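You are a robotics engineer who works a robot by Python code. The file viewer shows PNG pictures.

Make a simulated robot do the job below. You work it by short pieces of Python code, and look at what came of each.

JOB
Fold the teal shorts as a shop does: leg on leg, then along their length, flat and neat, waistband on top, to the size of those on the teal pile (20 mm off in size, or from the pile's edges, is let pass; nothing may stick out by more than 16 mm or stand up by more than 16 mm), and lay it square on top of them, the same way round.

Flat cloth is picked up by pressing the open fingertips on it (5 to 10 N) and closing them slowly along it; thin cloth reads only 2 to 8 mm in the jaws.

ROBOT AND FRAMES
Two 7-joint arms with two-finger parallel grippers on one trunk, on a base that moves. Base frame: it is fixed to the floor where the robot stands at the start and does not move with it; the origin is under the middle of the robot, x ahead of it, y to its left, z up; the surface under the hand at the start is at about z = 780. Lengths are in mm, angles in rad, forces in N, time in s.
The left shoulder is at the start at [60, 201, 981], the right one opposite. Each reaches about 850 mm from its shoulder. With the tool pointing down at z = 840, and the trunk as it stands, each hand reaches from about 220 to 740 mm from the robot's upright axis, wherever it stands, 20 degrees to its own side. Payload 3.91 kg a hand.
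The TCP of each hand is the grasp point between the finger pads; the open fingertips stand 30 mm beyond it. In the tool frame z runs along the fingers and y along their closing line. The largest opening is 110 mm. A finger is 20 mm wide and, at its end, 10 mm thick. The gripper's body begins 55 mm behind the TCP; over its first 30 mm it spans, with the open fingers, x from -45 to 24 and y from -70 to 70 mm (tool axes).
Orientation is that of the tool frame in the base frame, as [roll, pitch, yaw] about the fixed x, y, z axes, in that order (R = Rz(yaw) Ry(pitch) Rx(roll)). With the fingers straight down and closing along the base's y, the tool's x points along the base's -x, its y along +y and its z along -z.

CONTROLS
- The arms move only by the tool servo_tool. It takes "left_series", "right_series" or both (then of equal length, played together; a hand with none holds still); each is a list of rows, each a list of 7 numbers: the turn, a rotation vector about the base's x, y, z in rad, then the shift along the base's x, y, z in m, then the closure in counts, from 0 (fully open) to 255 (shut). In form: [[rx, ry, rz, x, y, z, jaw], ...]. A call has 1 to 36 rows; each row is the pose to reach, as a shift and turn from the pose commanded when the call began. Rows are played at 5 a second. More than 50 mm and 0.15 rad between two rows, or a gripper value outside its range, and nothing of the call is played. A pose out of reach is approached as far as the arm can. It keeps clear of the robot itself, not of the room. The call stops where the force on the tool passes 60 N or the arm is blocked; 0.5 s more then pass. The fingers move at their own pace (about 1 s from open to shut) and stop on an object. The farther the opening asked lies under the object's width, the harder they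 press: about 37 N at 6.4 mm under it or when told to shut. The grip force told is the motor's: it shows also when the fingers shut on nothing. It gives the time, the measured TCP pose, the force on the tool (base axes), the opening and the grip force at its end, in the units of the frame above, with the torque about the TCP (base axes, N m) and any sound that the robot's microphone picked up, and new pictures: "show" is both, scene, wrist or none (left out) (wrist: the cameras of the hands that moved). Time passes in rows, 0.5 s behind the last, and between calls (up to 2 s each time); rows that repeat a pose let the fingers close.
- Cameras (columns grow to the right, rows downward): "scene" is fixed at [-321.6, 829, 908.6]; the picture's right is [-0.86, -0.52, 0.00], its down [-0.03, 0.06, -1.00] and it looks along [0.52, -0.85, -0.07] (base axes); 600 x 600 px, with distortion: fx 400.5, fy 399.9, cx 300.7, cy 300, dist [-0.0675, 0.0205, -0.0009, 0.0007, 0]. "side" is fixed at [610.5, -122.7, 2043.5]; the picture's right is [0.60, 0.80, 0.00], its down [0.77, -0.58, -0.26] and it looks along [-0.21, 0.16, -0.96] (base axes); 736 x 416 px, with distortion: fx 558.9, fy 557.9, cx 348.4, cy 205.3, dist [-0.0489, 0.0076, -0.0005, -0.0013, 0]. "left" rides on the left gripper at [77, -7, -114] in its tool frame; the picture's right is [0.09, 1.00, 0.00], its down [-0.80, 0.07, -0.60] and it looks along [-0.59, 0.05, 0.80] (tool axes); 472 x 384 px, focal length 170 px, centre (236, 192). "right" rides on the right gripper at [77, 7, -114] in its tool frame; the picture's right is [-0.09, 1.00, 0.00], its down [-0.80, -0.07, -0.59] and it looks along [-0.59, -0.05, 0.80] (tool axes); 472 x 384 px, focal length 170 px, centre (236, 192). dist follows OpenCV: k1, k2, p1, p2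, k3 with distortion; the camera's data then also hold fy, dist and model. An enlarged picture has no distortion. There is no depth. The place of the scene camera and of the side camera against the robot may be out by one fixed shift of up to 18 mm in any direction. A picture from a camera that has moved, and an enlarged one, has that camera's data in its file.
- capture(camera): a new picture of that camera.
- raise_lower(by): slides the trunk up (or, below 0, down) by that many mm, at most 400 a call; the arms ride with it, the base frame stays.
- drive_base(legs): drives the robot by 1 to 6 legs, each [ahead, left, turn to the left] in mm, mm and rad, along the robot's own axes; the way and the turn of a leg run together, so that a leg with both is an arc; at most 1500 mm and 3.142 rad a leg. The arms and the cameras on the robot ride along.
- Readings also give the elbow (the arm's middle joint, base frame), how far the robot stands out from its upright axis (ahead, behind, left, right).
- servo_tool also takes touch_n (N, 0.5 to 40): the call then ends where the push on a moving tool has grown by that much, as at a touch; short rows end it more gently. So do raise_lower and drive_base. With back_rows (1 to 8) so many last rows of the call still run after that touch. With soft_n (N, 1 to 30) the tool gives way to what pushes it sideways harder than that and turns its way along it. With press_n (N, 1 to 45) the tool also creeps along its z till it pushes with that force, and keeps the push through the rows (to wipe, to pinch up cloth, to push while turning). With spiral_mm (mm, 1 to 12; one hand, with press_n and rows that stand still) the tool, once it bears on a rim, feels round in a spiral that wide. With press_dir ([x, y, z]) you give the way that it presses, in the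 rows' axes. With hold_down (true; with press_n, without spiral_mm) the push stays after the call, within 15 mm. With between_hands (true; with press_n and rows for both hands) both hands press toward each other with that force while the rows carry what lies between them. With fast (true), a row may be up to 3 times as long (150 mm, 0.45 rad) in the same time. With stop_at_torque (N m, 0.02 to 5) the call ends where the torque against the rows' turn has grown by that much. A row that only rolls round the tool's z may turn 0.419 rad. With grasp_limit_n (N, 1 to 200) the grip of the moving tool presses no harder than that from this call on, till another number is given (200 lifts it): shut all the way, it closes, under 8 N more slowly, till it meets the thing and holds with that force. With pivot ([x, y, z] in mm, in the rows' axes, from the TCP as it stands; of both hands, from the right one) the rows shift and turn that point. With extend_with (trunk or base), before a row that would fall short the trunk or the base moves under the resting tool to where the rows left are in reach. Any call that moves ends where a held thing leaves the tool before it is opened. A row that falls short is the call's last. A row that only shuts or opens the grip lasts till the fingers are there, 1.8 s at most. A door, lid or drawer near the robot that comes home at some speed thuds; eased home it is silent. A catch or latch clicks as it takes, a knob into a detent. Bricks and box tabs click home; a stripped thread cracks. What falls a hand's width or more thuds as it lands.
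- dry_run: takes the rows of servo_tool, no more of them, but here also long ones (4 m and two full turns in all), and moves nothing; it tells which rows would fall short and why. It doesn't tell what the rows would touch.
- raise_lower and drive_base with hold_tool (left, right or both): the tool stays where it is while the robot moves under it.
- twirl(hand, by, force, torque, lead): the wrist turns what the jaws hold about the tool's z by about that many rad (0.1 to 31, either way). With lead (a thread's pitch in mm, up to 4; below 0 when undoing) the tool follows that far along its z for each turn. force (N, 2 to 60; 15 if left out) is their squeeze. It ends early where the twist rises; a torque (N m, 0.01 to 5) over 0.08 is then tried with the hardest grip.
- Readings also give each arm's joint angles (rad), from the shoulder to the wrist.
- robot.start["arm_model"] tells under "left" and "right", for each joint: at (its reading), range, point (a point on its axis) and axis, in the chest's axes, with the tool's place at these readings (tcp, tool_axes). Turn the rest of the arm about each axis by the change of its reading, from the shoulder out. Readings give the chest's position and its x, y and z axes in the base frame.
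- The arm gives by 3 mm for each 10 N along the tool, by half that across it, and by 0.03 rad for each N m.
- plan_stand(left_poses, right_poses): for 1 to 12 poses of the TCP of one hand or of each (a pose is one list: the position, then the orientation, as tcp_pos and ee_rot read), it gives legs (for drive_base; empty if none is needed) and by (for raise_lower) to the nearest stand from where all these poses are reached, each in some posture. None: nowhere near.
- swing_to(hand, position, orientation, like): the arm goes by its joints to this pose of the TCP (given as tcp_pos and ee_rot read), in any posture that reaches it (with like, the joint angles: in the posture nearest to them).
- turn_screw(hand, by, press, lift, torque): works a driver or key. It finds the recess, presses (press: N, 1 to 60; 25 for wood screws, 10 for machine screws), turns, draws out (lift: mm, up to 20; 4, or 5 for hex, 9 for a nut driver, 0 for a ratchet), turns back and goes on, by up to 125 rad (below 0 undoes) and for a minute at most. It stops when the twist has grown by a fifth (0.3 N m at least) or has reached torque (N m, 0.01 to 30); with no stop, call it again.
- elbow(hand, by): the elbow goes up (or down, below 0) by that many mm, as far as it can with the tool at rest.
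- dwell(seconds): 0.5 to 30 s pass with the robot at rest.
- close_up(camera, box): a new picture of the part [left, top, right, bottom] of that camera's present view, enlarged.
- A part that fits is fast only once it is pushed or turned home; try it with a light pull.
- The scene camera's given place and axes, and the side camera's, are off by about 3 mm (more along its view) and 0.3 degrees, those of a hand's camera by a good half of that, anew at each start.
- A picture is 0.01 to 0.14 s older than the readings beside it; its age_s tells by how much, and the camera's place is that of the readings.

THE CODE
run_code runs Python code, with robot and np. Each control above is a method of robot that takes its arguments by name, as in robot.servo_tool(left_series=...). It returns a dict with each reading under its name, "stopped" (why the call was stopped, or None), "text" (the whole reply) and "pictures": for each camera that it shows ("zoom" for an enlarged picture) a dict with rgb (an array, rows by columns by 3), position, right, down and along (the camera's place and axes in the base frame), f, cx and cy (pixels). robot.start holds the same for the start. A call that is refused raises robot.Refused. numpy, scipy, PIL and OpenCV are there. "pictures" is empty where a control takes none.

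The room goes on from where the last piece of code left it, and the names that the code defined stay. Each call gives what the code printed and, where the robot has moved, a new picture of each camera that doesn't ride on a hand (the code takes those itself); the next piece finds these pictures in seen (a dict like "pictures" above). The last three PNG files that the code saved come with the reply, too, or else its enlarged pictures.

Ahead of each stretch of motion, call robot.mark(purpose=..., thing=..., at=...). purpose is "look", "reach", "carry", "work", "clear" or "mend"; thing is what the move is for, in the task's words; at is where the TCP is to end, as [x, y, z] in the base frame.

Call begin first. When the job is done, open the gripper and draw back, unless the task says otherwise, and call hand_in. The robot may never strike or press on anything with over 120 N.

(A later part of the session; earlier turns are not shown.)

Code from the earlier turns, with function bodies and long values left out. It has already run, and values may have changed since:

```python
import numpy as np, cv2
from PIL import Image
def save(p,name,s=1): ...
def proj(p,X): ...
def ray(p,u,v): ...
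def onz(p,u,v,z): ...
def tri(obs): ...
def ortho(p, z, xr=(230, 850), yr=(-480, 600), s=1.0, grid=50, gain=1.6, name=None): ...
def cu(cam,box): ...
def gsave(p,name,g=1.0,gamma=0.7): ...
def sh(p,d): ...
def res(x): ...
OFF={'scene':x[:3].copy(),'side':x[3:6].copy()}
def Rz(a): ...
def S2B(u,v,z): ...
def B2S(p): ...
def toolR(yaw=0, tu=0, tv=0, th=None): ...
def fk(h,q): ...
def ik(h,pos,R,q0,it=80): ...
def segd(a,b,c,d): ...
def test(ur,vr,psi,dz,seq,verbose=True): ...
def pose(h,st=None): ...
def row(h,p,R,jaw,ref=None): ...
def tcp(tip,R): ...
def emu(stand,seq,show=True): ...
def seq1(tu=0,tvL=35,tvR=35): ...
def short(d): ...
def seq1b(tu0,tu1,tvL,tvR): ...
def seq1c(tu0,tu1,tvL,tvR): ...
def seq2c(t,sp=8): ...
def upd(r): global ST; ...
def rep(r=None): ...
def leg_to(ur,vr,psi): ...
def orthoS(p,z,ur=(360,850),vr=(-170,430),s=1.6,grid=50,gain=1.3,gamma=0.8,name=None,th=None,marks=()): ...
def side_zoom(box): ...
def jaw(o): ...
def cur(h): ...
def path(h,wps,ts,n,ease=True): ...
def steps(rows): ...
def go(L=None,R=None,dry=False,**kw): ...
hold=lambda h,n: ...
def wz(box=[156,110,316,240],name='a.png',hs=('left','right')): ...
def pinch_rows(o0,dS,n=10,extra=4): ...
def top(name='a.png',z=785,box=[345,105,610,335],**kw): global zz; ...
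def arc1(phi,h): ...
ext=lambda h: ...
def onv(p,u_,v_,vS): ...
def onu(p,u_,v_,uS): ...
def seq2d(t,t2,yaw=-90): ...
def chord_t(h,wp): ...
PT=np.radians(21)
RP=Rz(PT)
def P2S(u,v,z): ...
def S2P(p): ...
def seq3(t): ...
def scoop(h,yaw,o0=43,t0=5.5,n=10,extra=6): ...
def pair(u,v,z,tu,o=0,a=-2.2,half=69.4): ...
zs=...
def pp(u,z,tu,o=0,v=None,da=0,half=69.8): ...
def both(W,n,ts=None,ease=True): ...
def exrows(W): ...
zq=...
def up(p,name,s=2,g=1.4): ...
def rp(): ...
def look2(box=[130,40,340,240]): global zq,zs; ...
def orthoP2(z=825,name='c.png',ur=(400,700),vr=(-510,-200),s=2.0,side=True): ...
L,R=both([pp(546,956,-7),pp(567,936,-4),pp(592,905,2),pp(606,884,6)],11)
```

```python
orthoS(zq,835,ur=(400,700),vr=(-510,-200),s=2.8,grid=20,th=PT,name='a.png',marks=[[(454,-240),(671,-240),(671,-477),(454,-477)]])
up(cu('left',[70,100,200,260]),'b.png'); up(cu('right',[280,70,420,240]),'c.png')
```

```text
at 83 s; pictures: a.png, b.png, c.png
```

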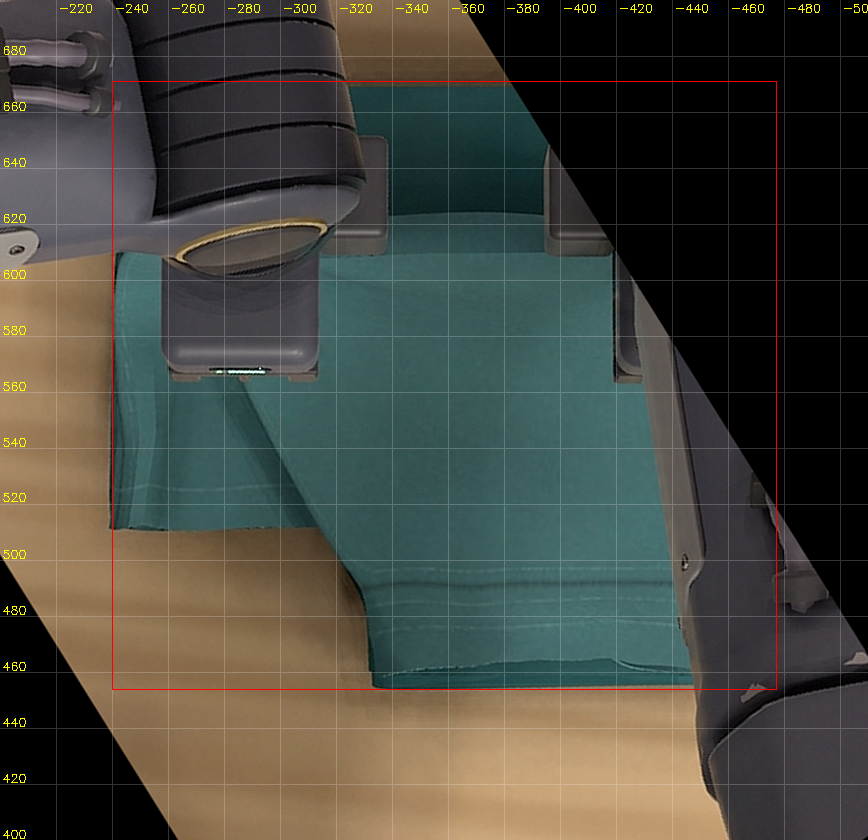

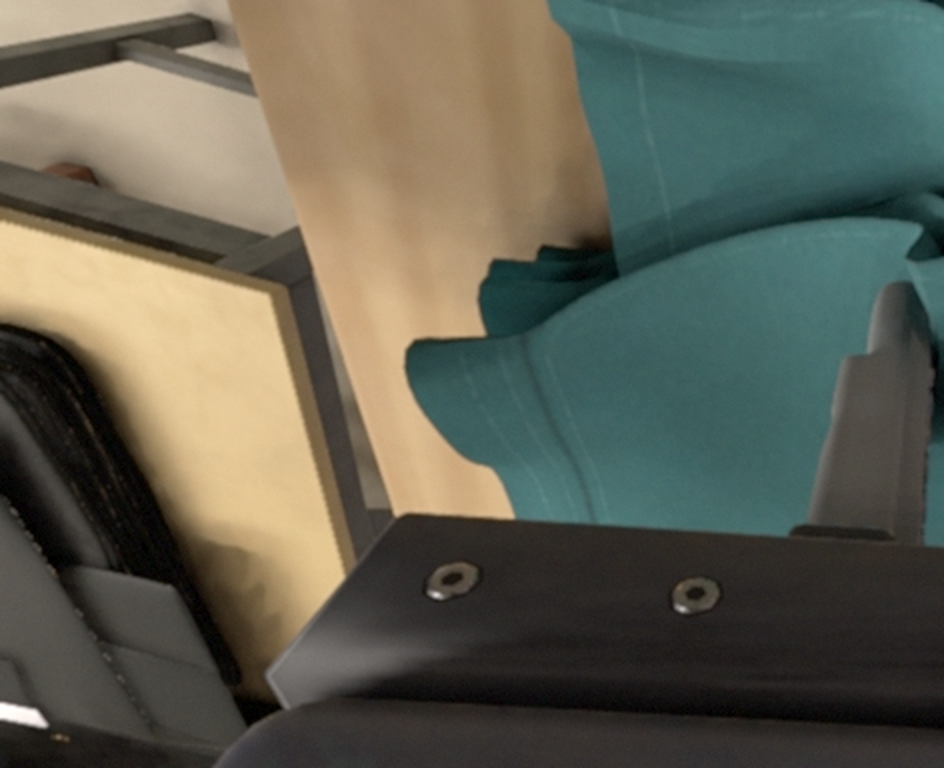

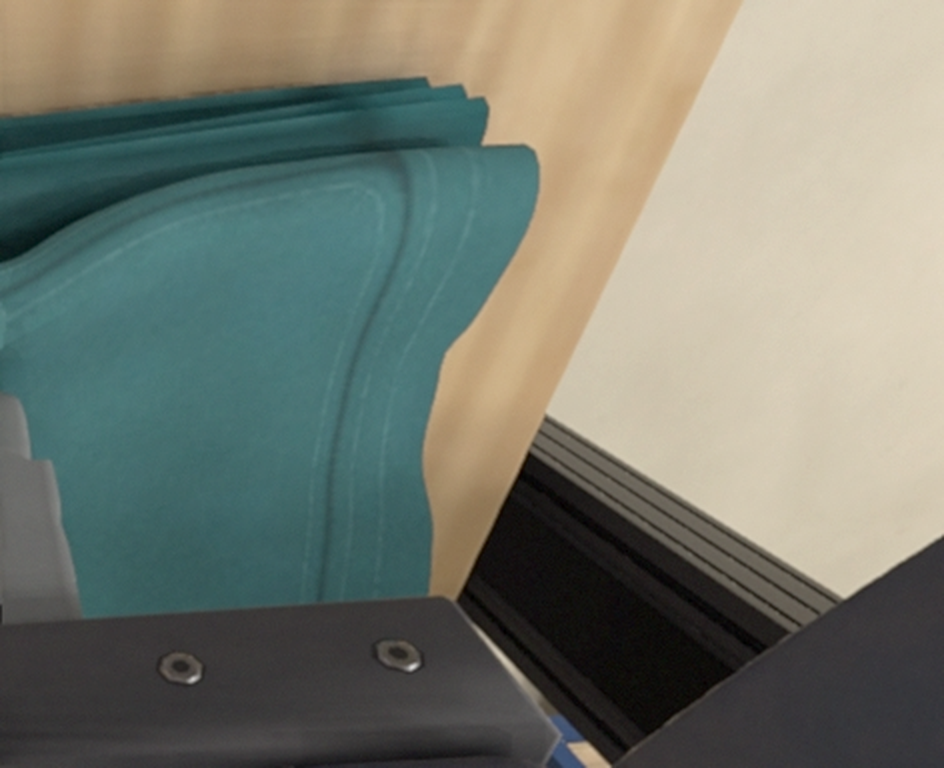

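```python
L,R=both([pp(619,862,13,v=-362),pp(628,842,20,v=-363)],6)
r=go(L,R); rp(); look2(box=[90,50,340,250])
orthoS(zq,835,ur=(400,700),vr=(-510,-200),s=2.8,grid=20,th=PT,name='a.png',marks=[[(454,-240),(671,-240),(671,-477),(454,-477)]])
```

```text
left tip S [ 648.7 -246.7  843.6] zS [-0.35 -0.   -0.94] F [1.3 0.4 2.9] open 8.6 gf 30.6
right tip S [ 658.7 -383.2  840.8] zS [-0.34  0.   -0.94] F [1.2 0.6 2.2] open 7.9 gf 33.2
left tip P [ 628.9 -293.5  843.6]
right tip P [ 628.9 -430.4  840.8]
at 85 s; pictures: scene, side, b.png, c.png, a.png
```

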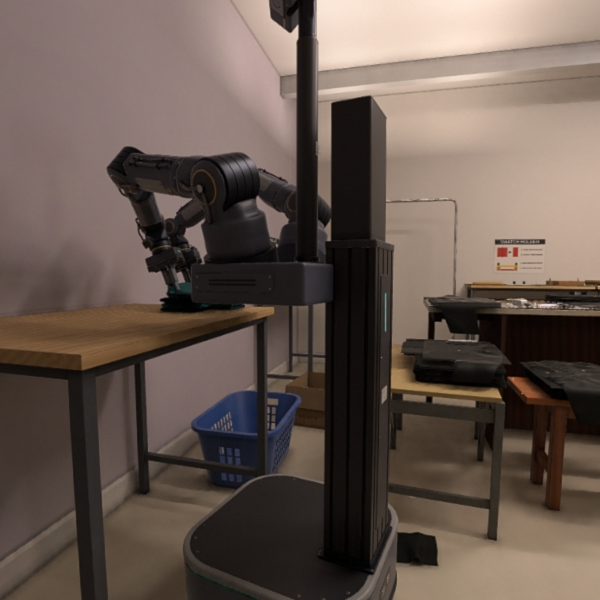

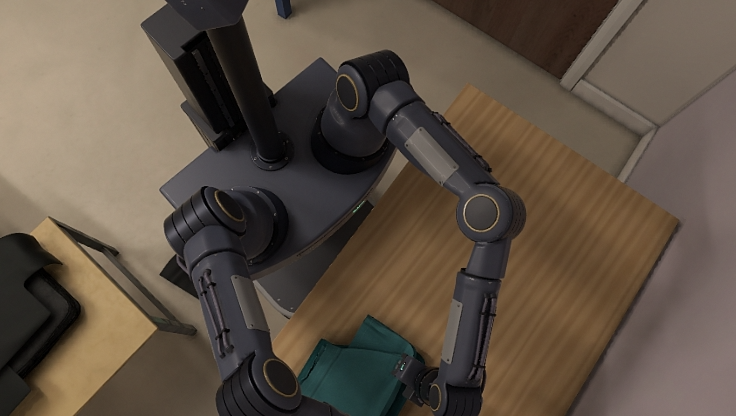

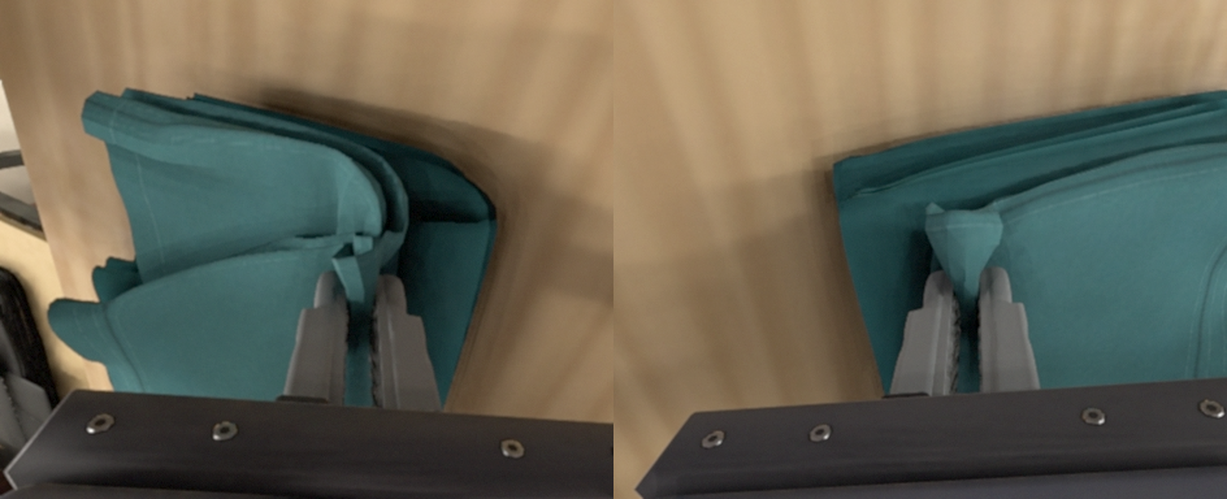

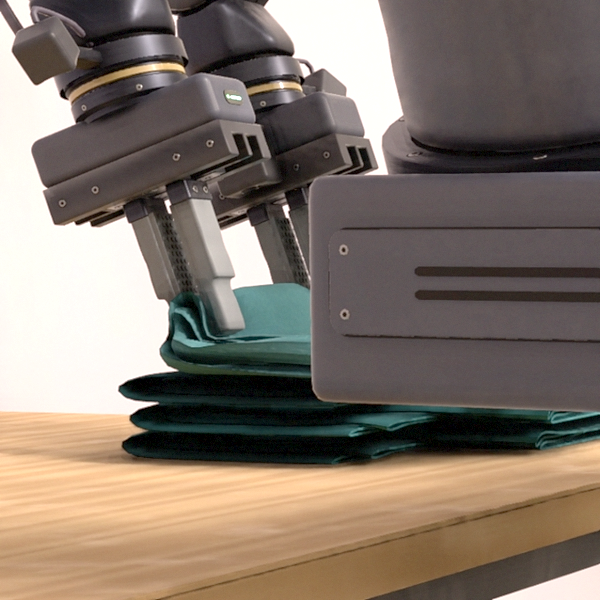

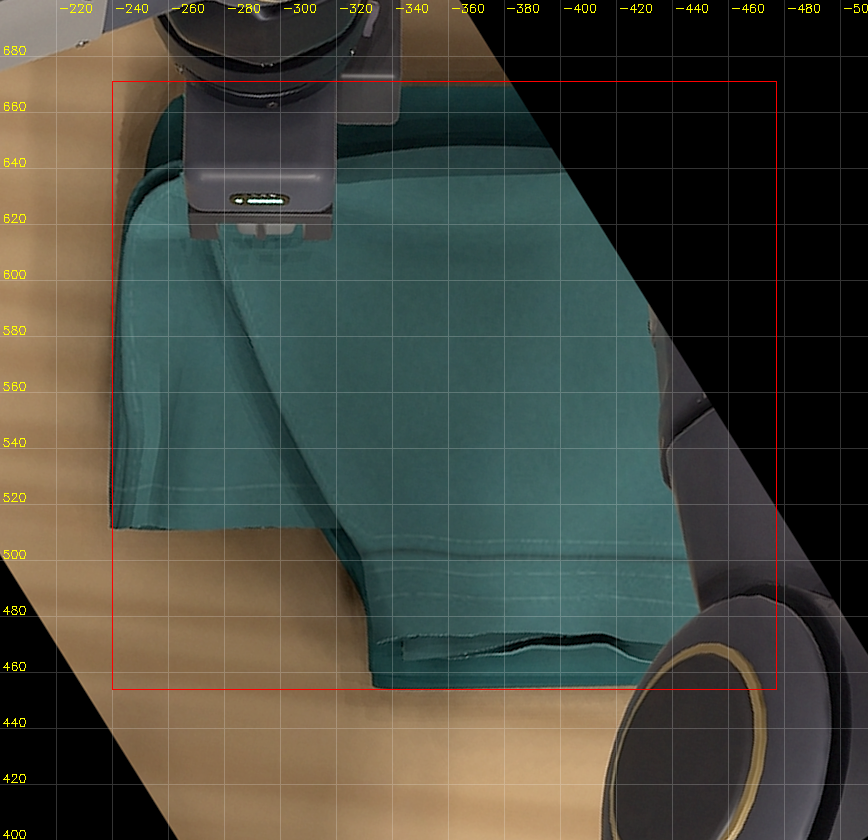

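```python
W=[pp(631,846,19,18,v=-362),pp(639,851,15,30,v=-362),pp(662,852,10,32,v=-362),pp(692,855,6,32,v=-362),pp(700,905,3,32,v=-362)]
L,R=both(W,18,ts=[3/18,6/18,10/18,14/18,1],ease=False)
d=robot.dry_run(left_series=L,right_series=R); print(steps(L),d['text'])
if short(d)=='OK':
    robot.mark(purpose='clear',thing='folded teal shorts on the pile',at=list(map(float,tcp(*W[-1][0][:2]))))
    r=go(L,R); rp(); look2(box=[0,40,472,300])
    orthoS(zq,838,ur=(400,700),vr=(-510,-200),s=2.8,grid=20,th=PT,name='a.png',marks=[[(454,-240),(671,-240),(671,-477),(454,-477)]])
```

```text
(np.float64(17.9), np.float64(0.026)) every row is in reach
left tip S [ 719.6 -239.7  904.1] zS [-0.05  0.   -1.  ] F [ 0.8  0.1 -0.6] open 32.1 gf 0.0
right tip S [ 730.5 -381.5  906.1] zS [-0.05  0.   -1.  ] F [ 0.7  0.3 -1.1] open 32.0 gf 0.0
left tip P [ 700.1 -291.8  904.1]
right tip P [ 700.6 -434.   906.1]
at 89 s; pictures: scene, side, b.png, c.png, a.png
```

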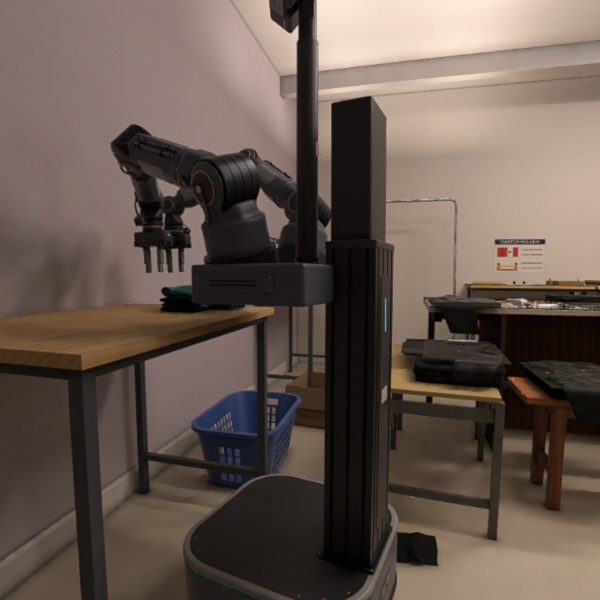

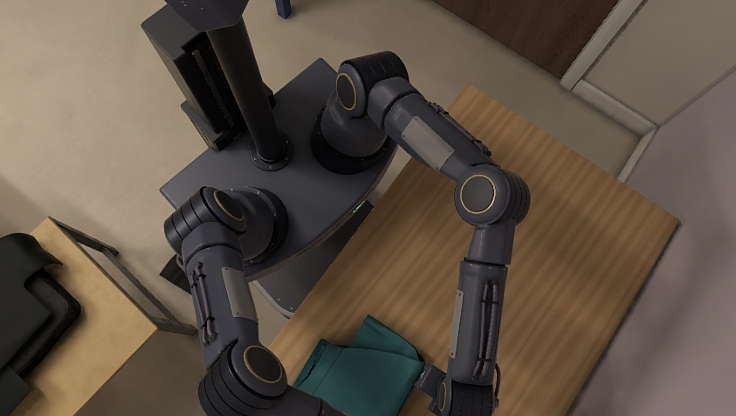

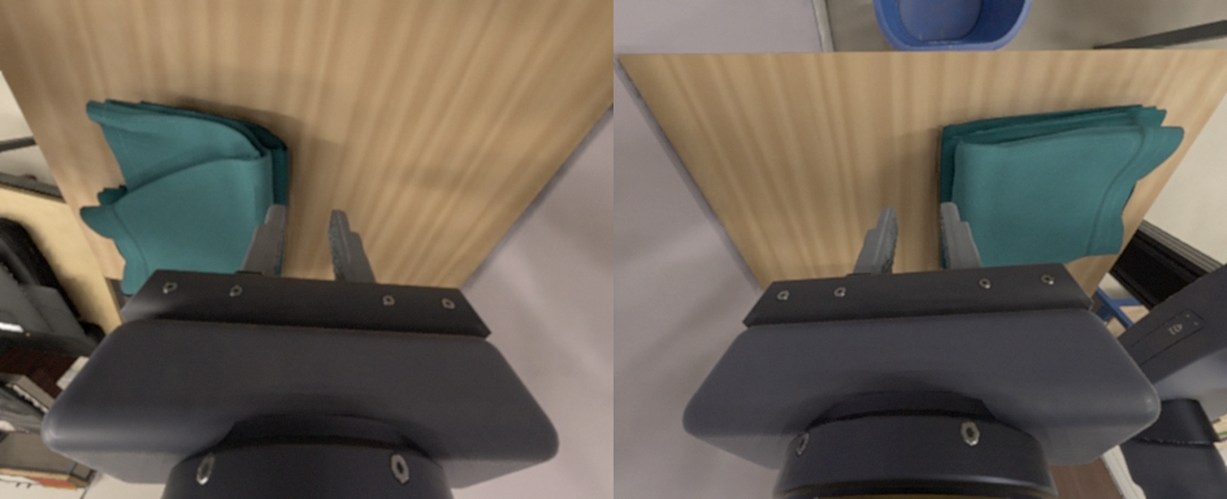

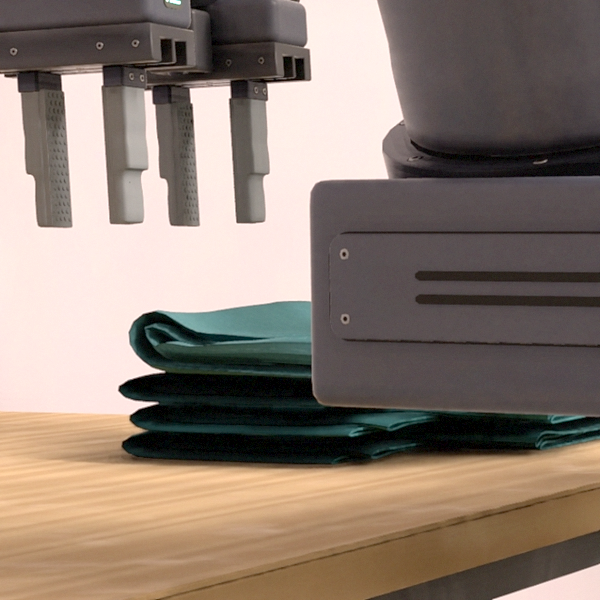

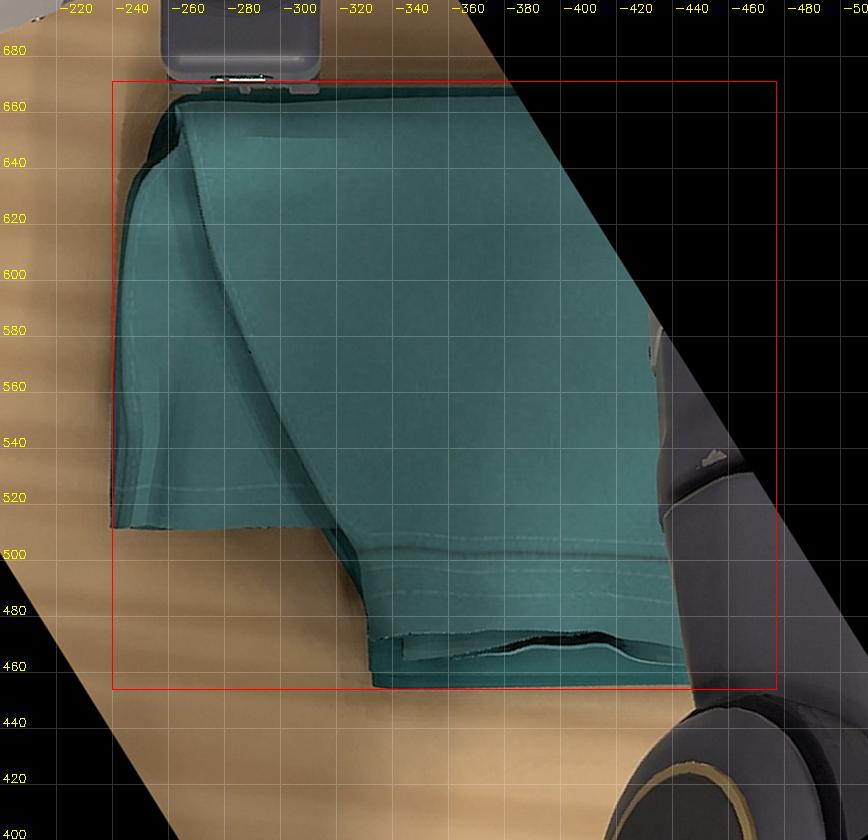

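```python
ql=cu('left',[50,70,240,235]); qr=cu('right',[240,70,450,220])
up(ql,'a.png'); up(qr,'b.png')
zs=sh(cu('scene',[150,265,250,325]),OFF['scene']); gsave(zs,'c.png',2.0)
```

```text
at 89 s; pictures: a.png, b.png, c.png
```

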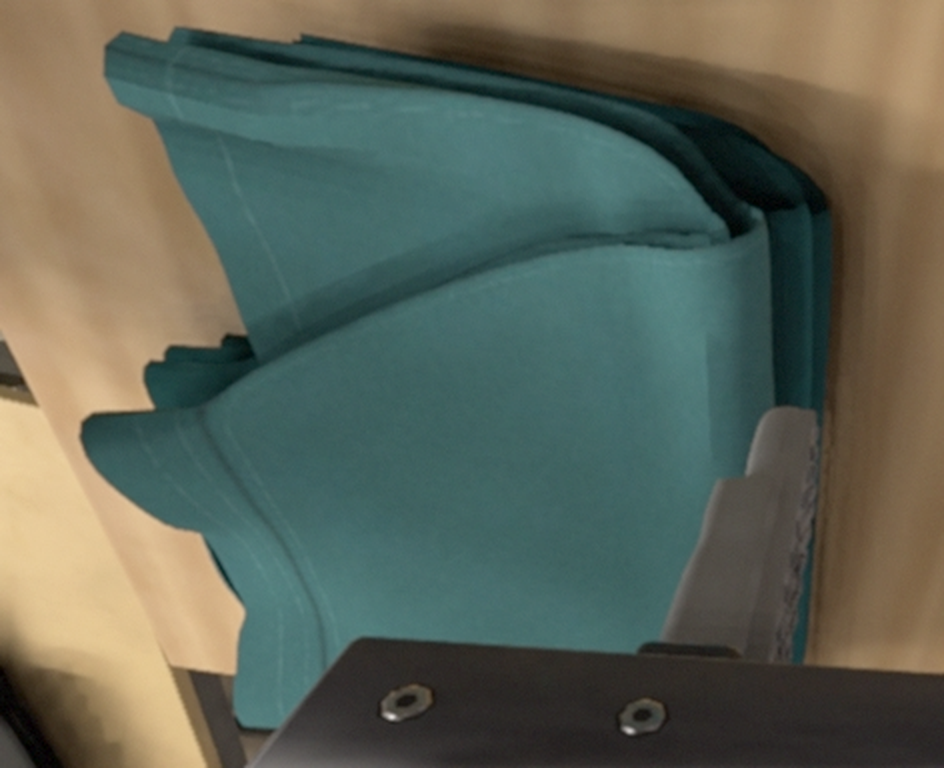

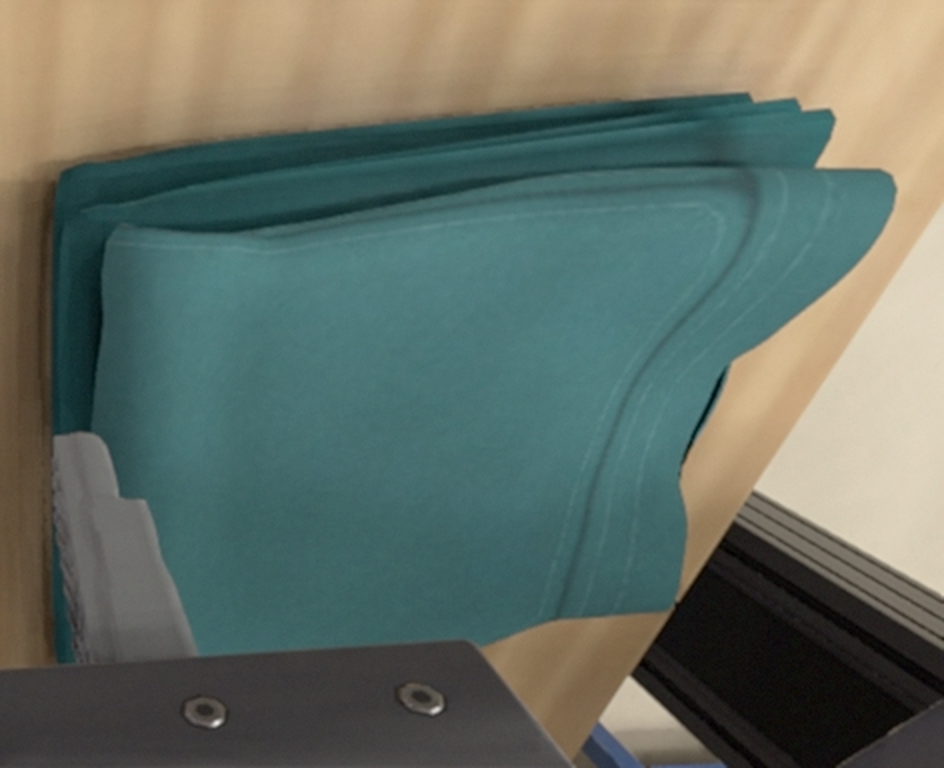

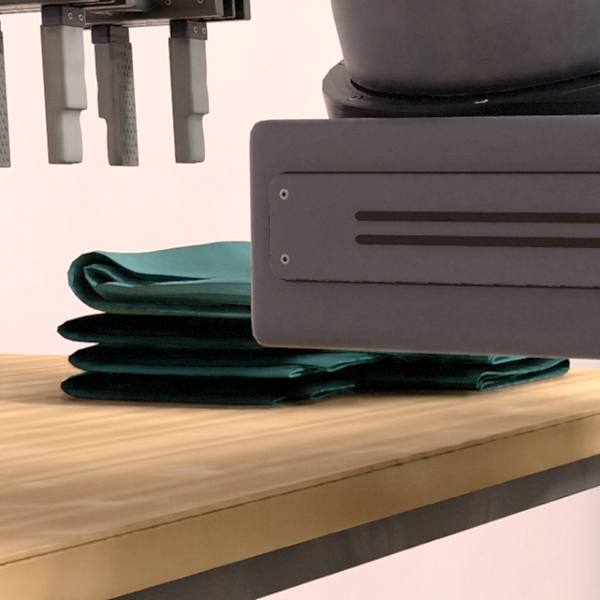

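```python
def onP(p,u_,v_,ax,val):
    d=RP.T@ray(p,u_,v_); o=RP.T@p['position']; return o+d*(val-o[ax])/d[ax]
print('left cam, waist edge at u=473')
for px in[(92,414),(81,435),(100,472),(150,515),(200,533),(245,607),(236,680),(236,715)]:
    print(px,onP(ql,px[0]/2,px[1]/2,0,473 if px[1]<650 else 469).round(1))
print('pile corner',onP(ql,150/2,363/2,0,458).round(1),onP(ql,144/2,378/2,0,458).round(1))
print('hem curl',onP(ql,105/2,65/2,0,511).round(1),onP(ql,120/2,33/2,0,511).round(1),onP(ql,200/2,215/2,0,511).round(1))
print('right cam')
for px in[(878,169),(895,185),(870,250),(800,310),(733,360),(682,470),(686,540),(675,605)]:
    print(px,onP(qr,px[0]/2,px[1]/2,0,469 if px[1]<400 else 473).round(1))
print('pile corner',onP(qr,832/2,110/2,0,458).round(1))
print('scene: fold top',onP(zs,95,251,1,-266).round(1),'fold bottom',onP(zs,105,312,1,-258).round(1),'apex',onP(zs,68,275,1,-265).round(1),'pile apex',onP(zs,57,331,1,-263).round(1),'pile top',onP(zs,95,315,1,-266).round(1),'fold right top',onP(zs,235,241,1,-455).round(1),'table',onP(zs,100,401,1,-258).round(1))
print('finger check', onP(zs,64,163,1,-282).round(1))
print(tri([(ql,206/2,404/2),(qr,556/2,620/2)])[0]@RP)
```

```text
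left cam, waist edge at u=473
(92, 414) [ 473.  -334.   852.8]
(81, 435) [ 473.  -337.7  858.4]
(100, 472) [ 473.  -349.2  858.9]
(150, 515) [ 473.  -368.1  852. ]
(200, 533) [ 473.  -382.8  839.8]
(245, 607) [ 473.  -416.3  837.3]
(236, 680) [ 469.  -441.1  849.7]
(236, 715) [ 469.  -452.6  856. ]
pile corner [ 458.  -335.4  814.8] [ 458.  -338.8  819.1]
hem curl [ 511.  -247.4  843.5] [ 511.  -241.6  836.1] [ 511.  -281.5  833.9]
right cam
(878, 169) [ 469.  -463.3  845.9]
(895, 185) [ 469.  -460.6  851.8]
(870, 250) [ 469.  -446.3  854.5]
(800, 310) [ 469.  -428.8  845.6]
(733, 360) [ 469.  -410.6  834.3]
(682, 470) [ 473.  -376.7  839.7]
(686, 540) [ 473.  -357.9  852.5]
(675, 605) [ 473.  -337.   860.1]
pile corner [ 458.  -472.7  816.2]
scene: fold top [ 647.6 -266.   855.2] fold bottom [ 638.3 -258.   823.6] apex [ 662.8 -265.   842.5] pile apex [ 668.7 -263.   813. ] pile top [ 648.4 -266.   821.5] fold right top [ 660.4 -455.   855. ] table [ 642.2 -258.   776.8]
finger check [ 673.2 -282.   901.5]
[ 504.94520085 -328.19041721  851.43273148]
at 89 s; pictures: none, as the robot has not moved
```

```python
def one(h,u,v,z,o=6,tu=0,tv=0):
    return (P2S(u,v,z),toolR(-90 if h=='left' else 90,tu=tu,tv=tv,th=PT),o)
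def two(u,vl,vr,z,o=6,ur=None,tv=0): return (one('left',u,vl,z,o,tv=tv),one('right',u if ur is None else ur,vr,z,o,tv=-tv))
robot.mark(purpose='work',thing='folded teal shorts: pat the fold flat',at=list(map(float,tcp(*one('left',659,-283,832)[:2]))))
L,R=both([two(668,-284,-443,878,8),two(659,-283,-445,858),two(659,-283,-445,838)],9,ts=[.45,.72,1])
r=go(L,R)
r=go(hold('left',5),hold('right',5),press_n=12,press_dir=[0,0,-1]); rp()
zs=sh(cu('scene',[150,265,250,325]),OFF['scene']); gsave(zs,'a.png',2.0)
L,R=both([two(659,-283,-445,878)],5)
r=go(L,R)
zs=sh(cu('scene',[150,265,250,325]),OFF['scene']); gsave(zs,'c.png',2.0)
wz(box=[30,60,442,280],name='b.png')
```

```text
left tip S [ 678.3 -233.5  837.4] zS [-0.  0. -1.] F [-0.5  0.3  1.4] open 0.1 gf 0.5
right tip S [ 689.  -393.7  838.5] zS [-0. -0. -1.] F [-0.1  0.3  0.5] open 7.4 gf 0.1
left tip S [ 676.1 -233.7  835. ] zS [ 0.  0. -1.] F [-2.5  1.2 12.9] open 4.8 gf 0.0
right tip S [ 690.2 -394.4  833.5] zS [-0. -0. -1.] F [ 0.1 -0.1 12.5] open 7.4 gf 0.3
left tip P [ 657.2 -282.5  835. ]
right tip P [ 659.4 -443.9  833.5]
left tip S [ 678.3 -236.1  872.2] zS [ 0.  0. -1.] F [ 0.6 -0.4 -0.7] open 5.3 gf 0.1
right tip S [ 688.5 -396.1  873.2] zS [-0. -0. -1.] F [ 0.3 -0.5  1.1] open 7.4 gf 0.0
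at 94 s; pictures: scene, side, a.png, c.png, b.png
```

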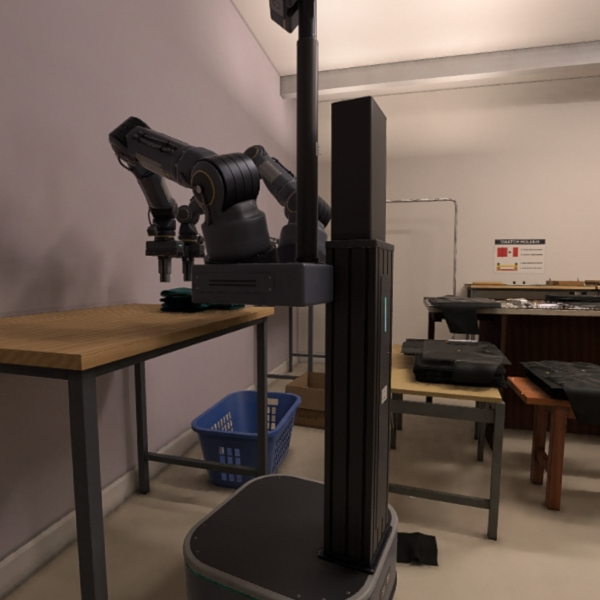

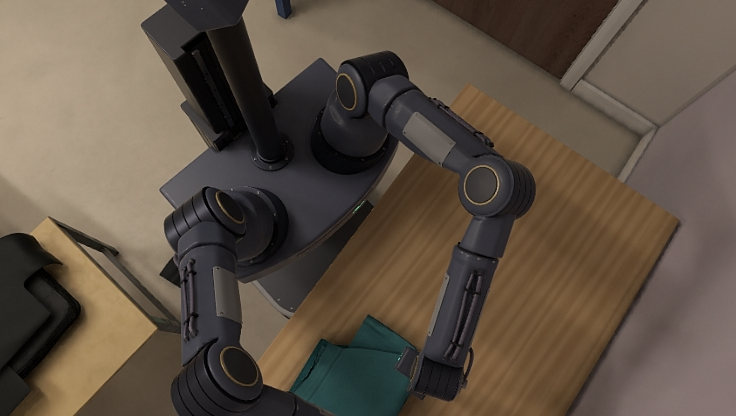

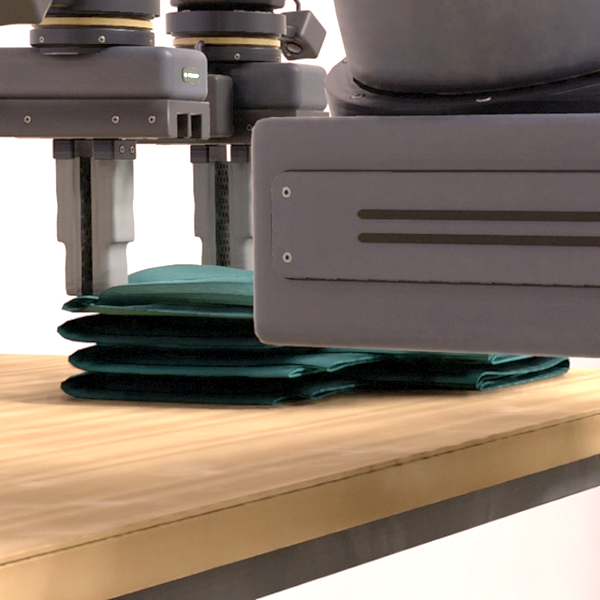

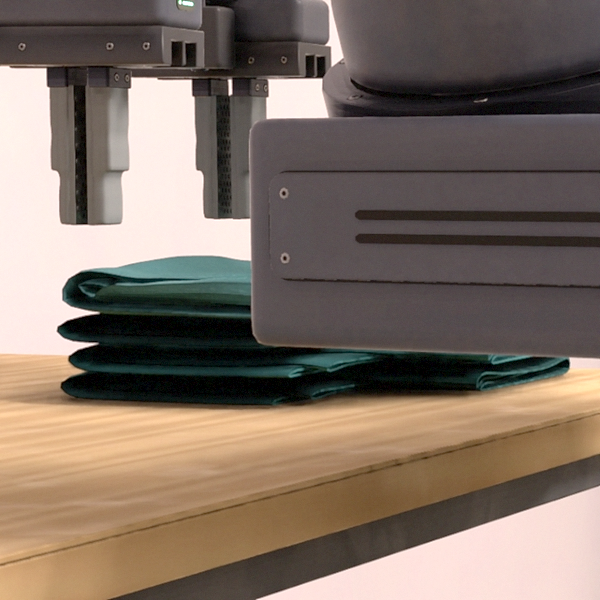

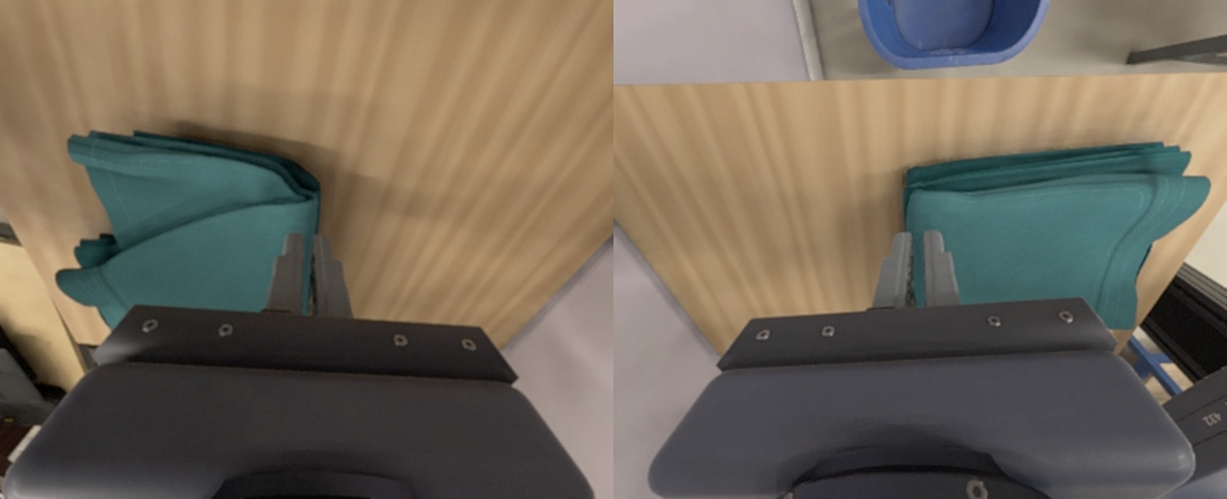

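```python
W=[two(570,-312,-453,885,ur=568,tv=2),two(494,-337,-460,878,ur=490,tv=4),two(487,-338,-461,862,ur=483,tv=4),two(487,-338,-461,837,ur=483,tv=4)]
L,R=both(W,15,ts=[.33,.65,.8,1])
d=robot.dry_run(left_series=L,right_series=R); print(steps(L),d['text'])
if short(d)=='OK':
    robot.mark(purpose='work',thing='folded teal shorts: pat the waistband flat',at=list(map(float,tcp(*W[-1][0][:2]))))
    r=go(L,R)
    r=go(hold('left',6),hold('right',6),press_n=14,press_dir=[0,0,-1]); rp()
    wz(box=[156,100,316,240],name='a.png')
```

```text
(np.float64(25.6), np.float64(0.012)) every row is in reach
left tip S [ 512.1 -299.9  838.9] zS [-0.   -0.07 -1.  ] F [-0.8  0.9  3.5] open 5.3 gf 0.1
right tip S [ 515.9 -425.8  836.2] zS [-0.01  0.07 -1.  ] F [ 0.2  0.  -0.3] open 5.7 gf 0.1
left tip S [ 511.5 -300.7  832.2] zS [ 0.   -0.07 -1.  ] F [ 0.3 -1.2  6.8] open 5.3 gf 0.0
right tip S [ 515.1 -423.4  830.6] zS [-0.    0.07 -1.  ] F [-2.2  1.1 13.3] open 5.9 gf 0.1
left tip P [ 488.1 -337.4  832.2]
right tip P [ 482.8 -460.   830.6]
at 100 s; pictures: scene, side, a.png
```

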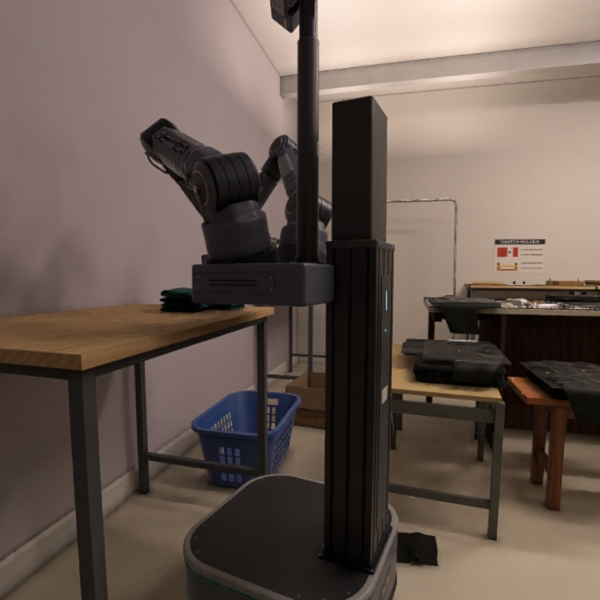

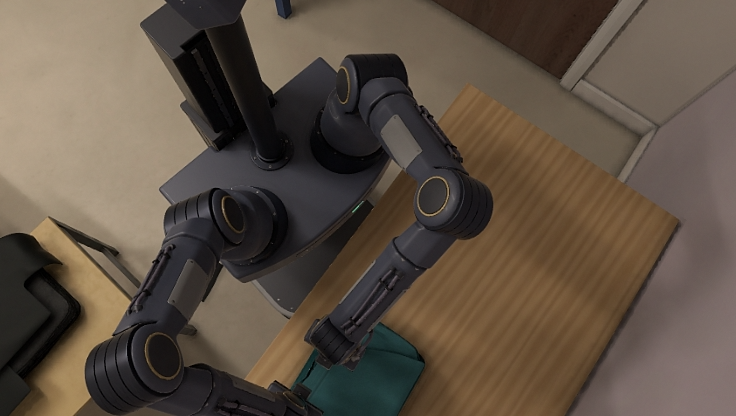

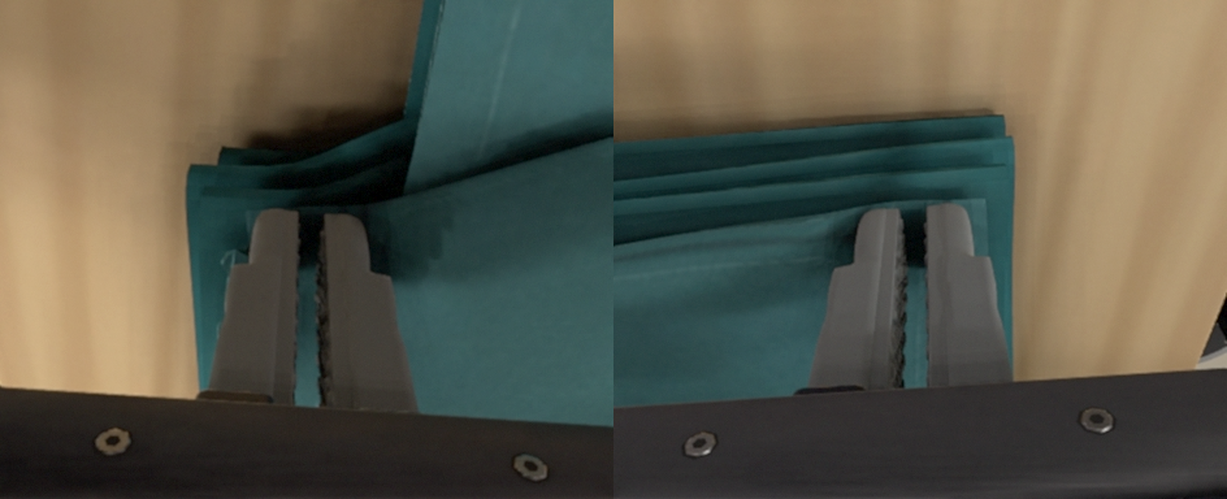

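```python
robot.mark(purpose='clear',thing='folded teal shorts on the pile',at=list(map(float,tcp(*one('left',455,-330,900)[:2]))))
L,R=both([two(486,-337,-461,862,ur=482,tv=4),two(455,-330,-465,900,ur=452,tv=4)],8,ts=[.45,1])
r=go(L,R); rp()
ql=cu('left',[190,90,390,240]); qr=cu('right',[80,90,280,240])
up(ql,'a.png'); up(qr,'b.png')
zq=side_zoom([270,296,450,416])
orthoS(zq,838,ur=(400,700),vr=(-510,-200),s=2.8,grid=20,th=PT,name='c.png',marks=[[(454,-240),(671,-240),(671,-477),(454,-477)]])
```

```text
left tip S [ 478.2 -295.   896.8] zS [ 0.01 -0.07 -1.  ] F [-0.2 -0.4 -0.4] open 5.3 gf 0.0
right tip S [ 485.4 -432.1  894.6] zS [-0.01  0.07 -1.  ] F [-0.1 -0.2  0.1] open 6.1 gf 0.0
left tip P [ 455.3 -329.3  896.8]
right tip P [ 452.5 -466.5  894.6]
at 102 s; pictures: scene, side, a.png, b.png, c.png
```

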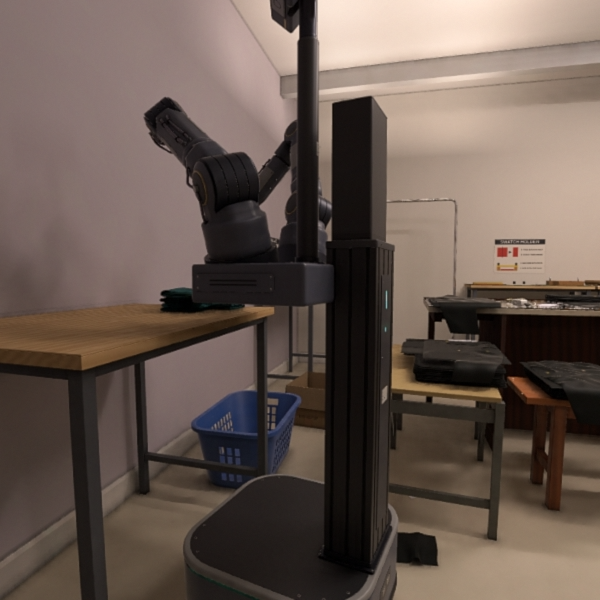

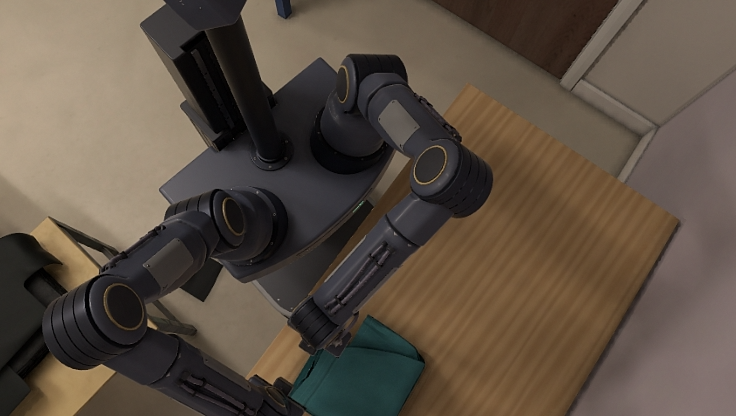

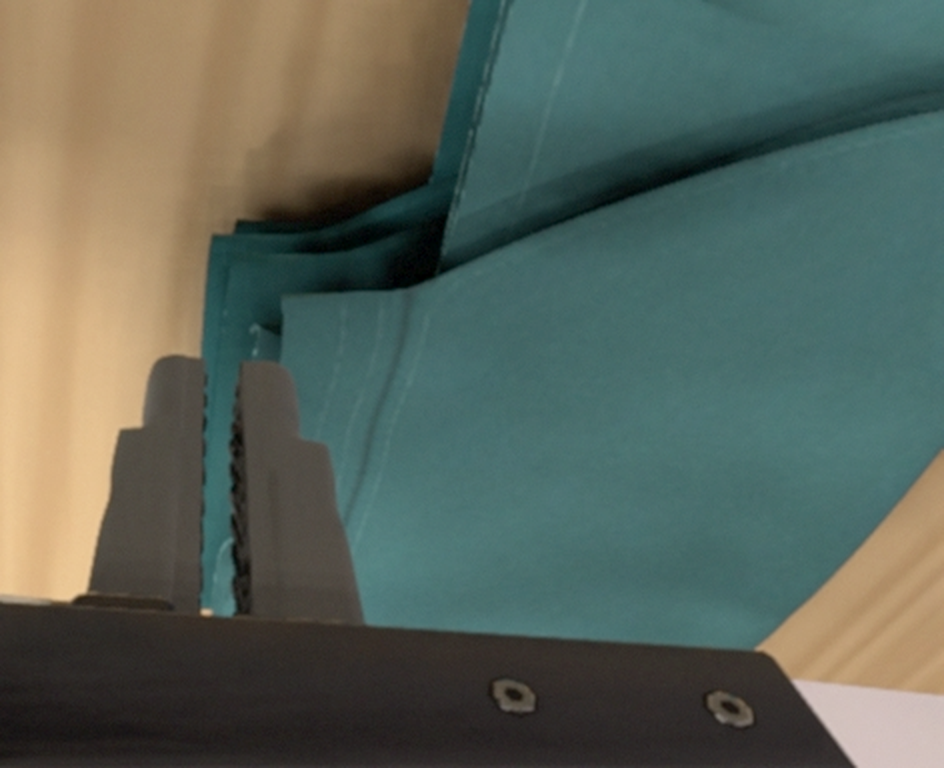

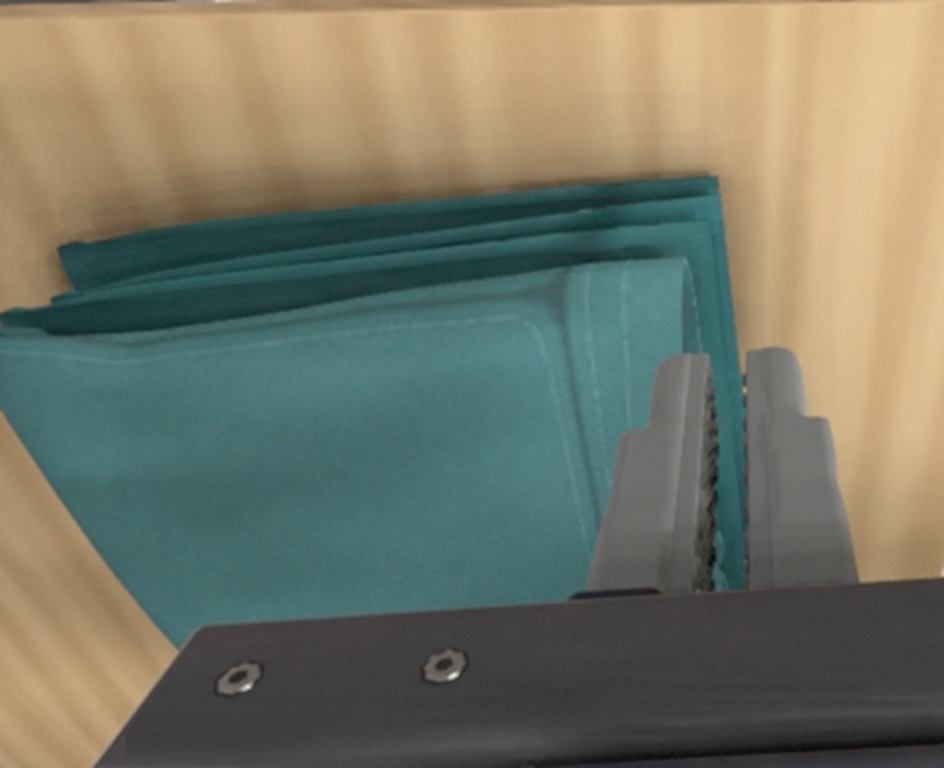

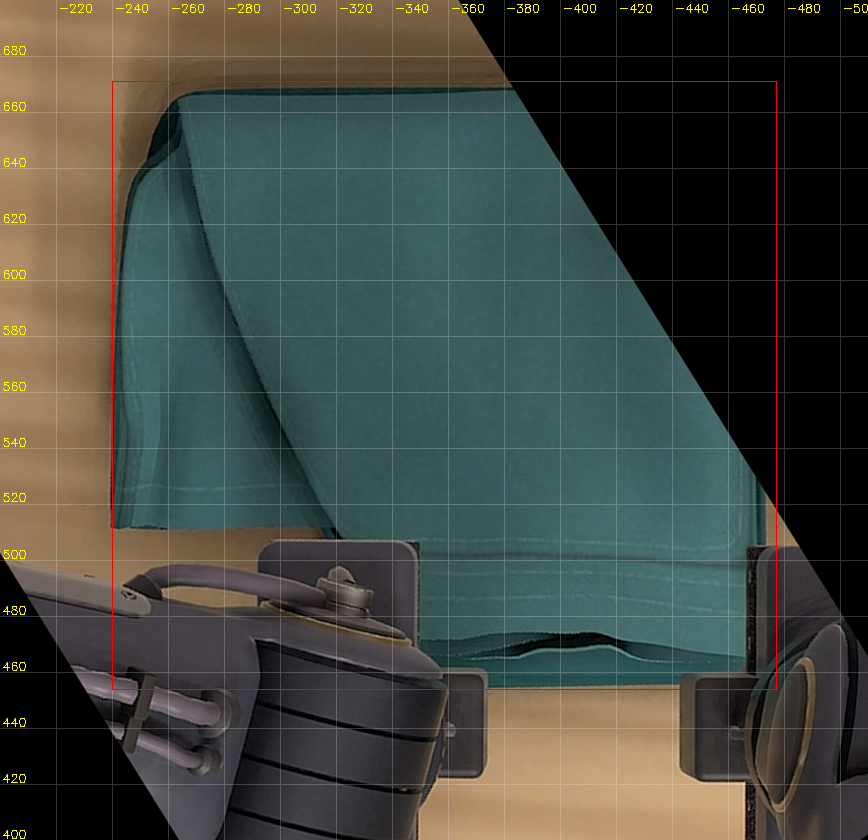

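```python
qlA,qrA=ql,qr
W=[(one('left',450,-190,990,110,tv=4),one('right',425,-540,990,110,tv=-4))]
L,R=both(W,9,ts=[1])
d=robot.dry_run(left_series=L,right_series=R); print(steps(L),d['text'])
if short(d)=='OK':
    robot.mark(purpose='clear',thing='teal pile',at=list(map(float,tcp(*W[0][0][:2]))))
    r=go(L,R); rp()
    zq=side_zoom([275,305,450,416])
    orthoS(zq,840,ur=(420,700),vr=(-510,-210),s=3,grid=20,th=PT,name='a.png',marks=[[(454,-240),(671,-240),(671,-477),(454,-477)]])
    orthoP2(z=840,name='b.png')
    zs=sh(cu('scene',[150,265,250,325]),OFF['scene']); gsave(zs,'c.png',2.0)
```

```text
(np.float64(23.7), np.float64(0.001)) every row is in reach
left tip S [ 461.1 -156.6  988.4] zS [ 0.   -0.07 -1.  ] F [-1.6  0.1 -0.9] open 109.5 gf 0.0
right tip S [ 464.1 -505.1  990.2] zS [-0.    0.08 -1.  ] F [-0.1  0.6  0.1] open 109.9 gf 0.0
left tip P [ 448.4 -189.9  988.4]
right tip P [ 425.8 -537.8  990.2]
at 104 s; pictures: scene, side, a.png, b.png, c.png
```

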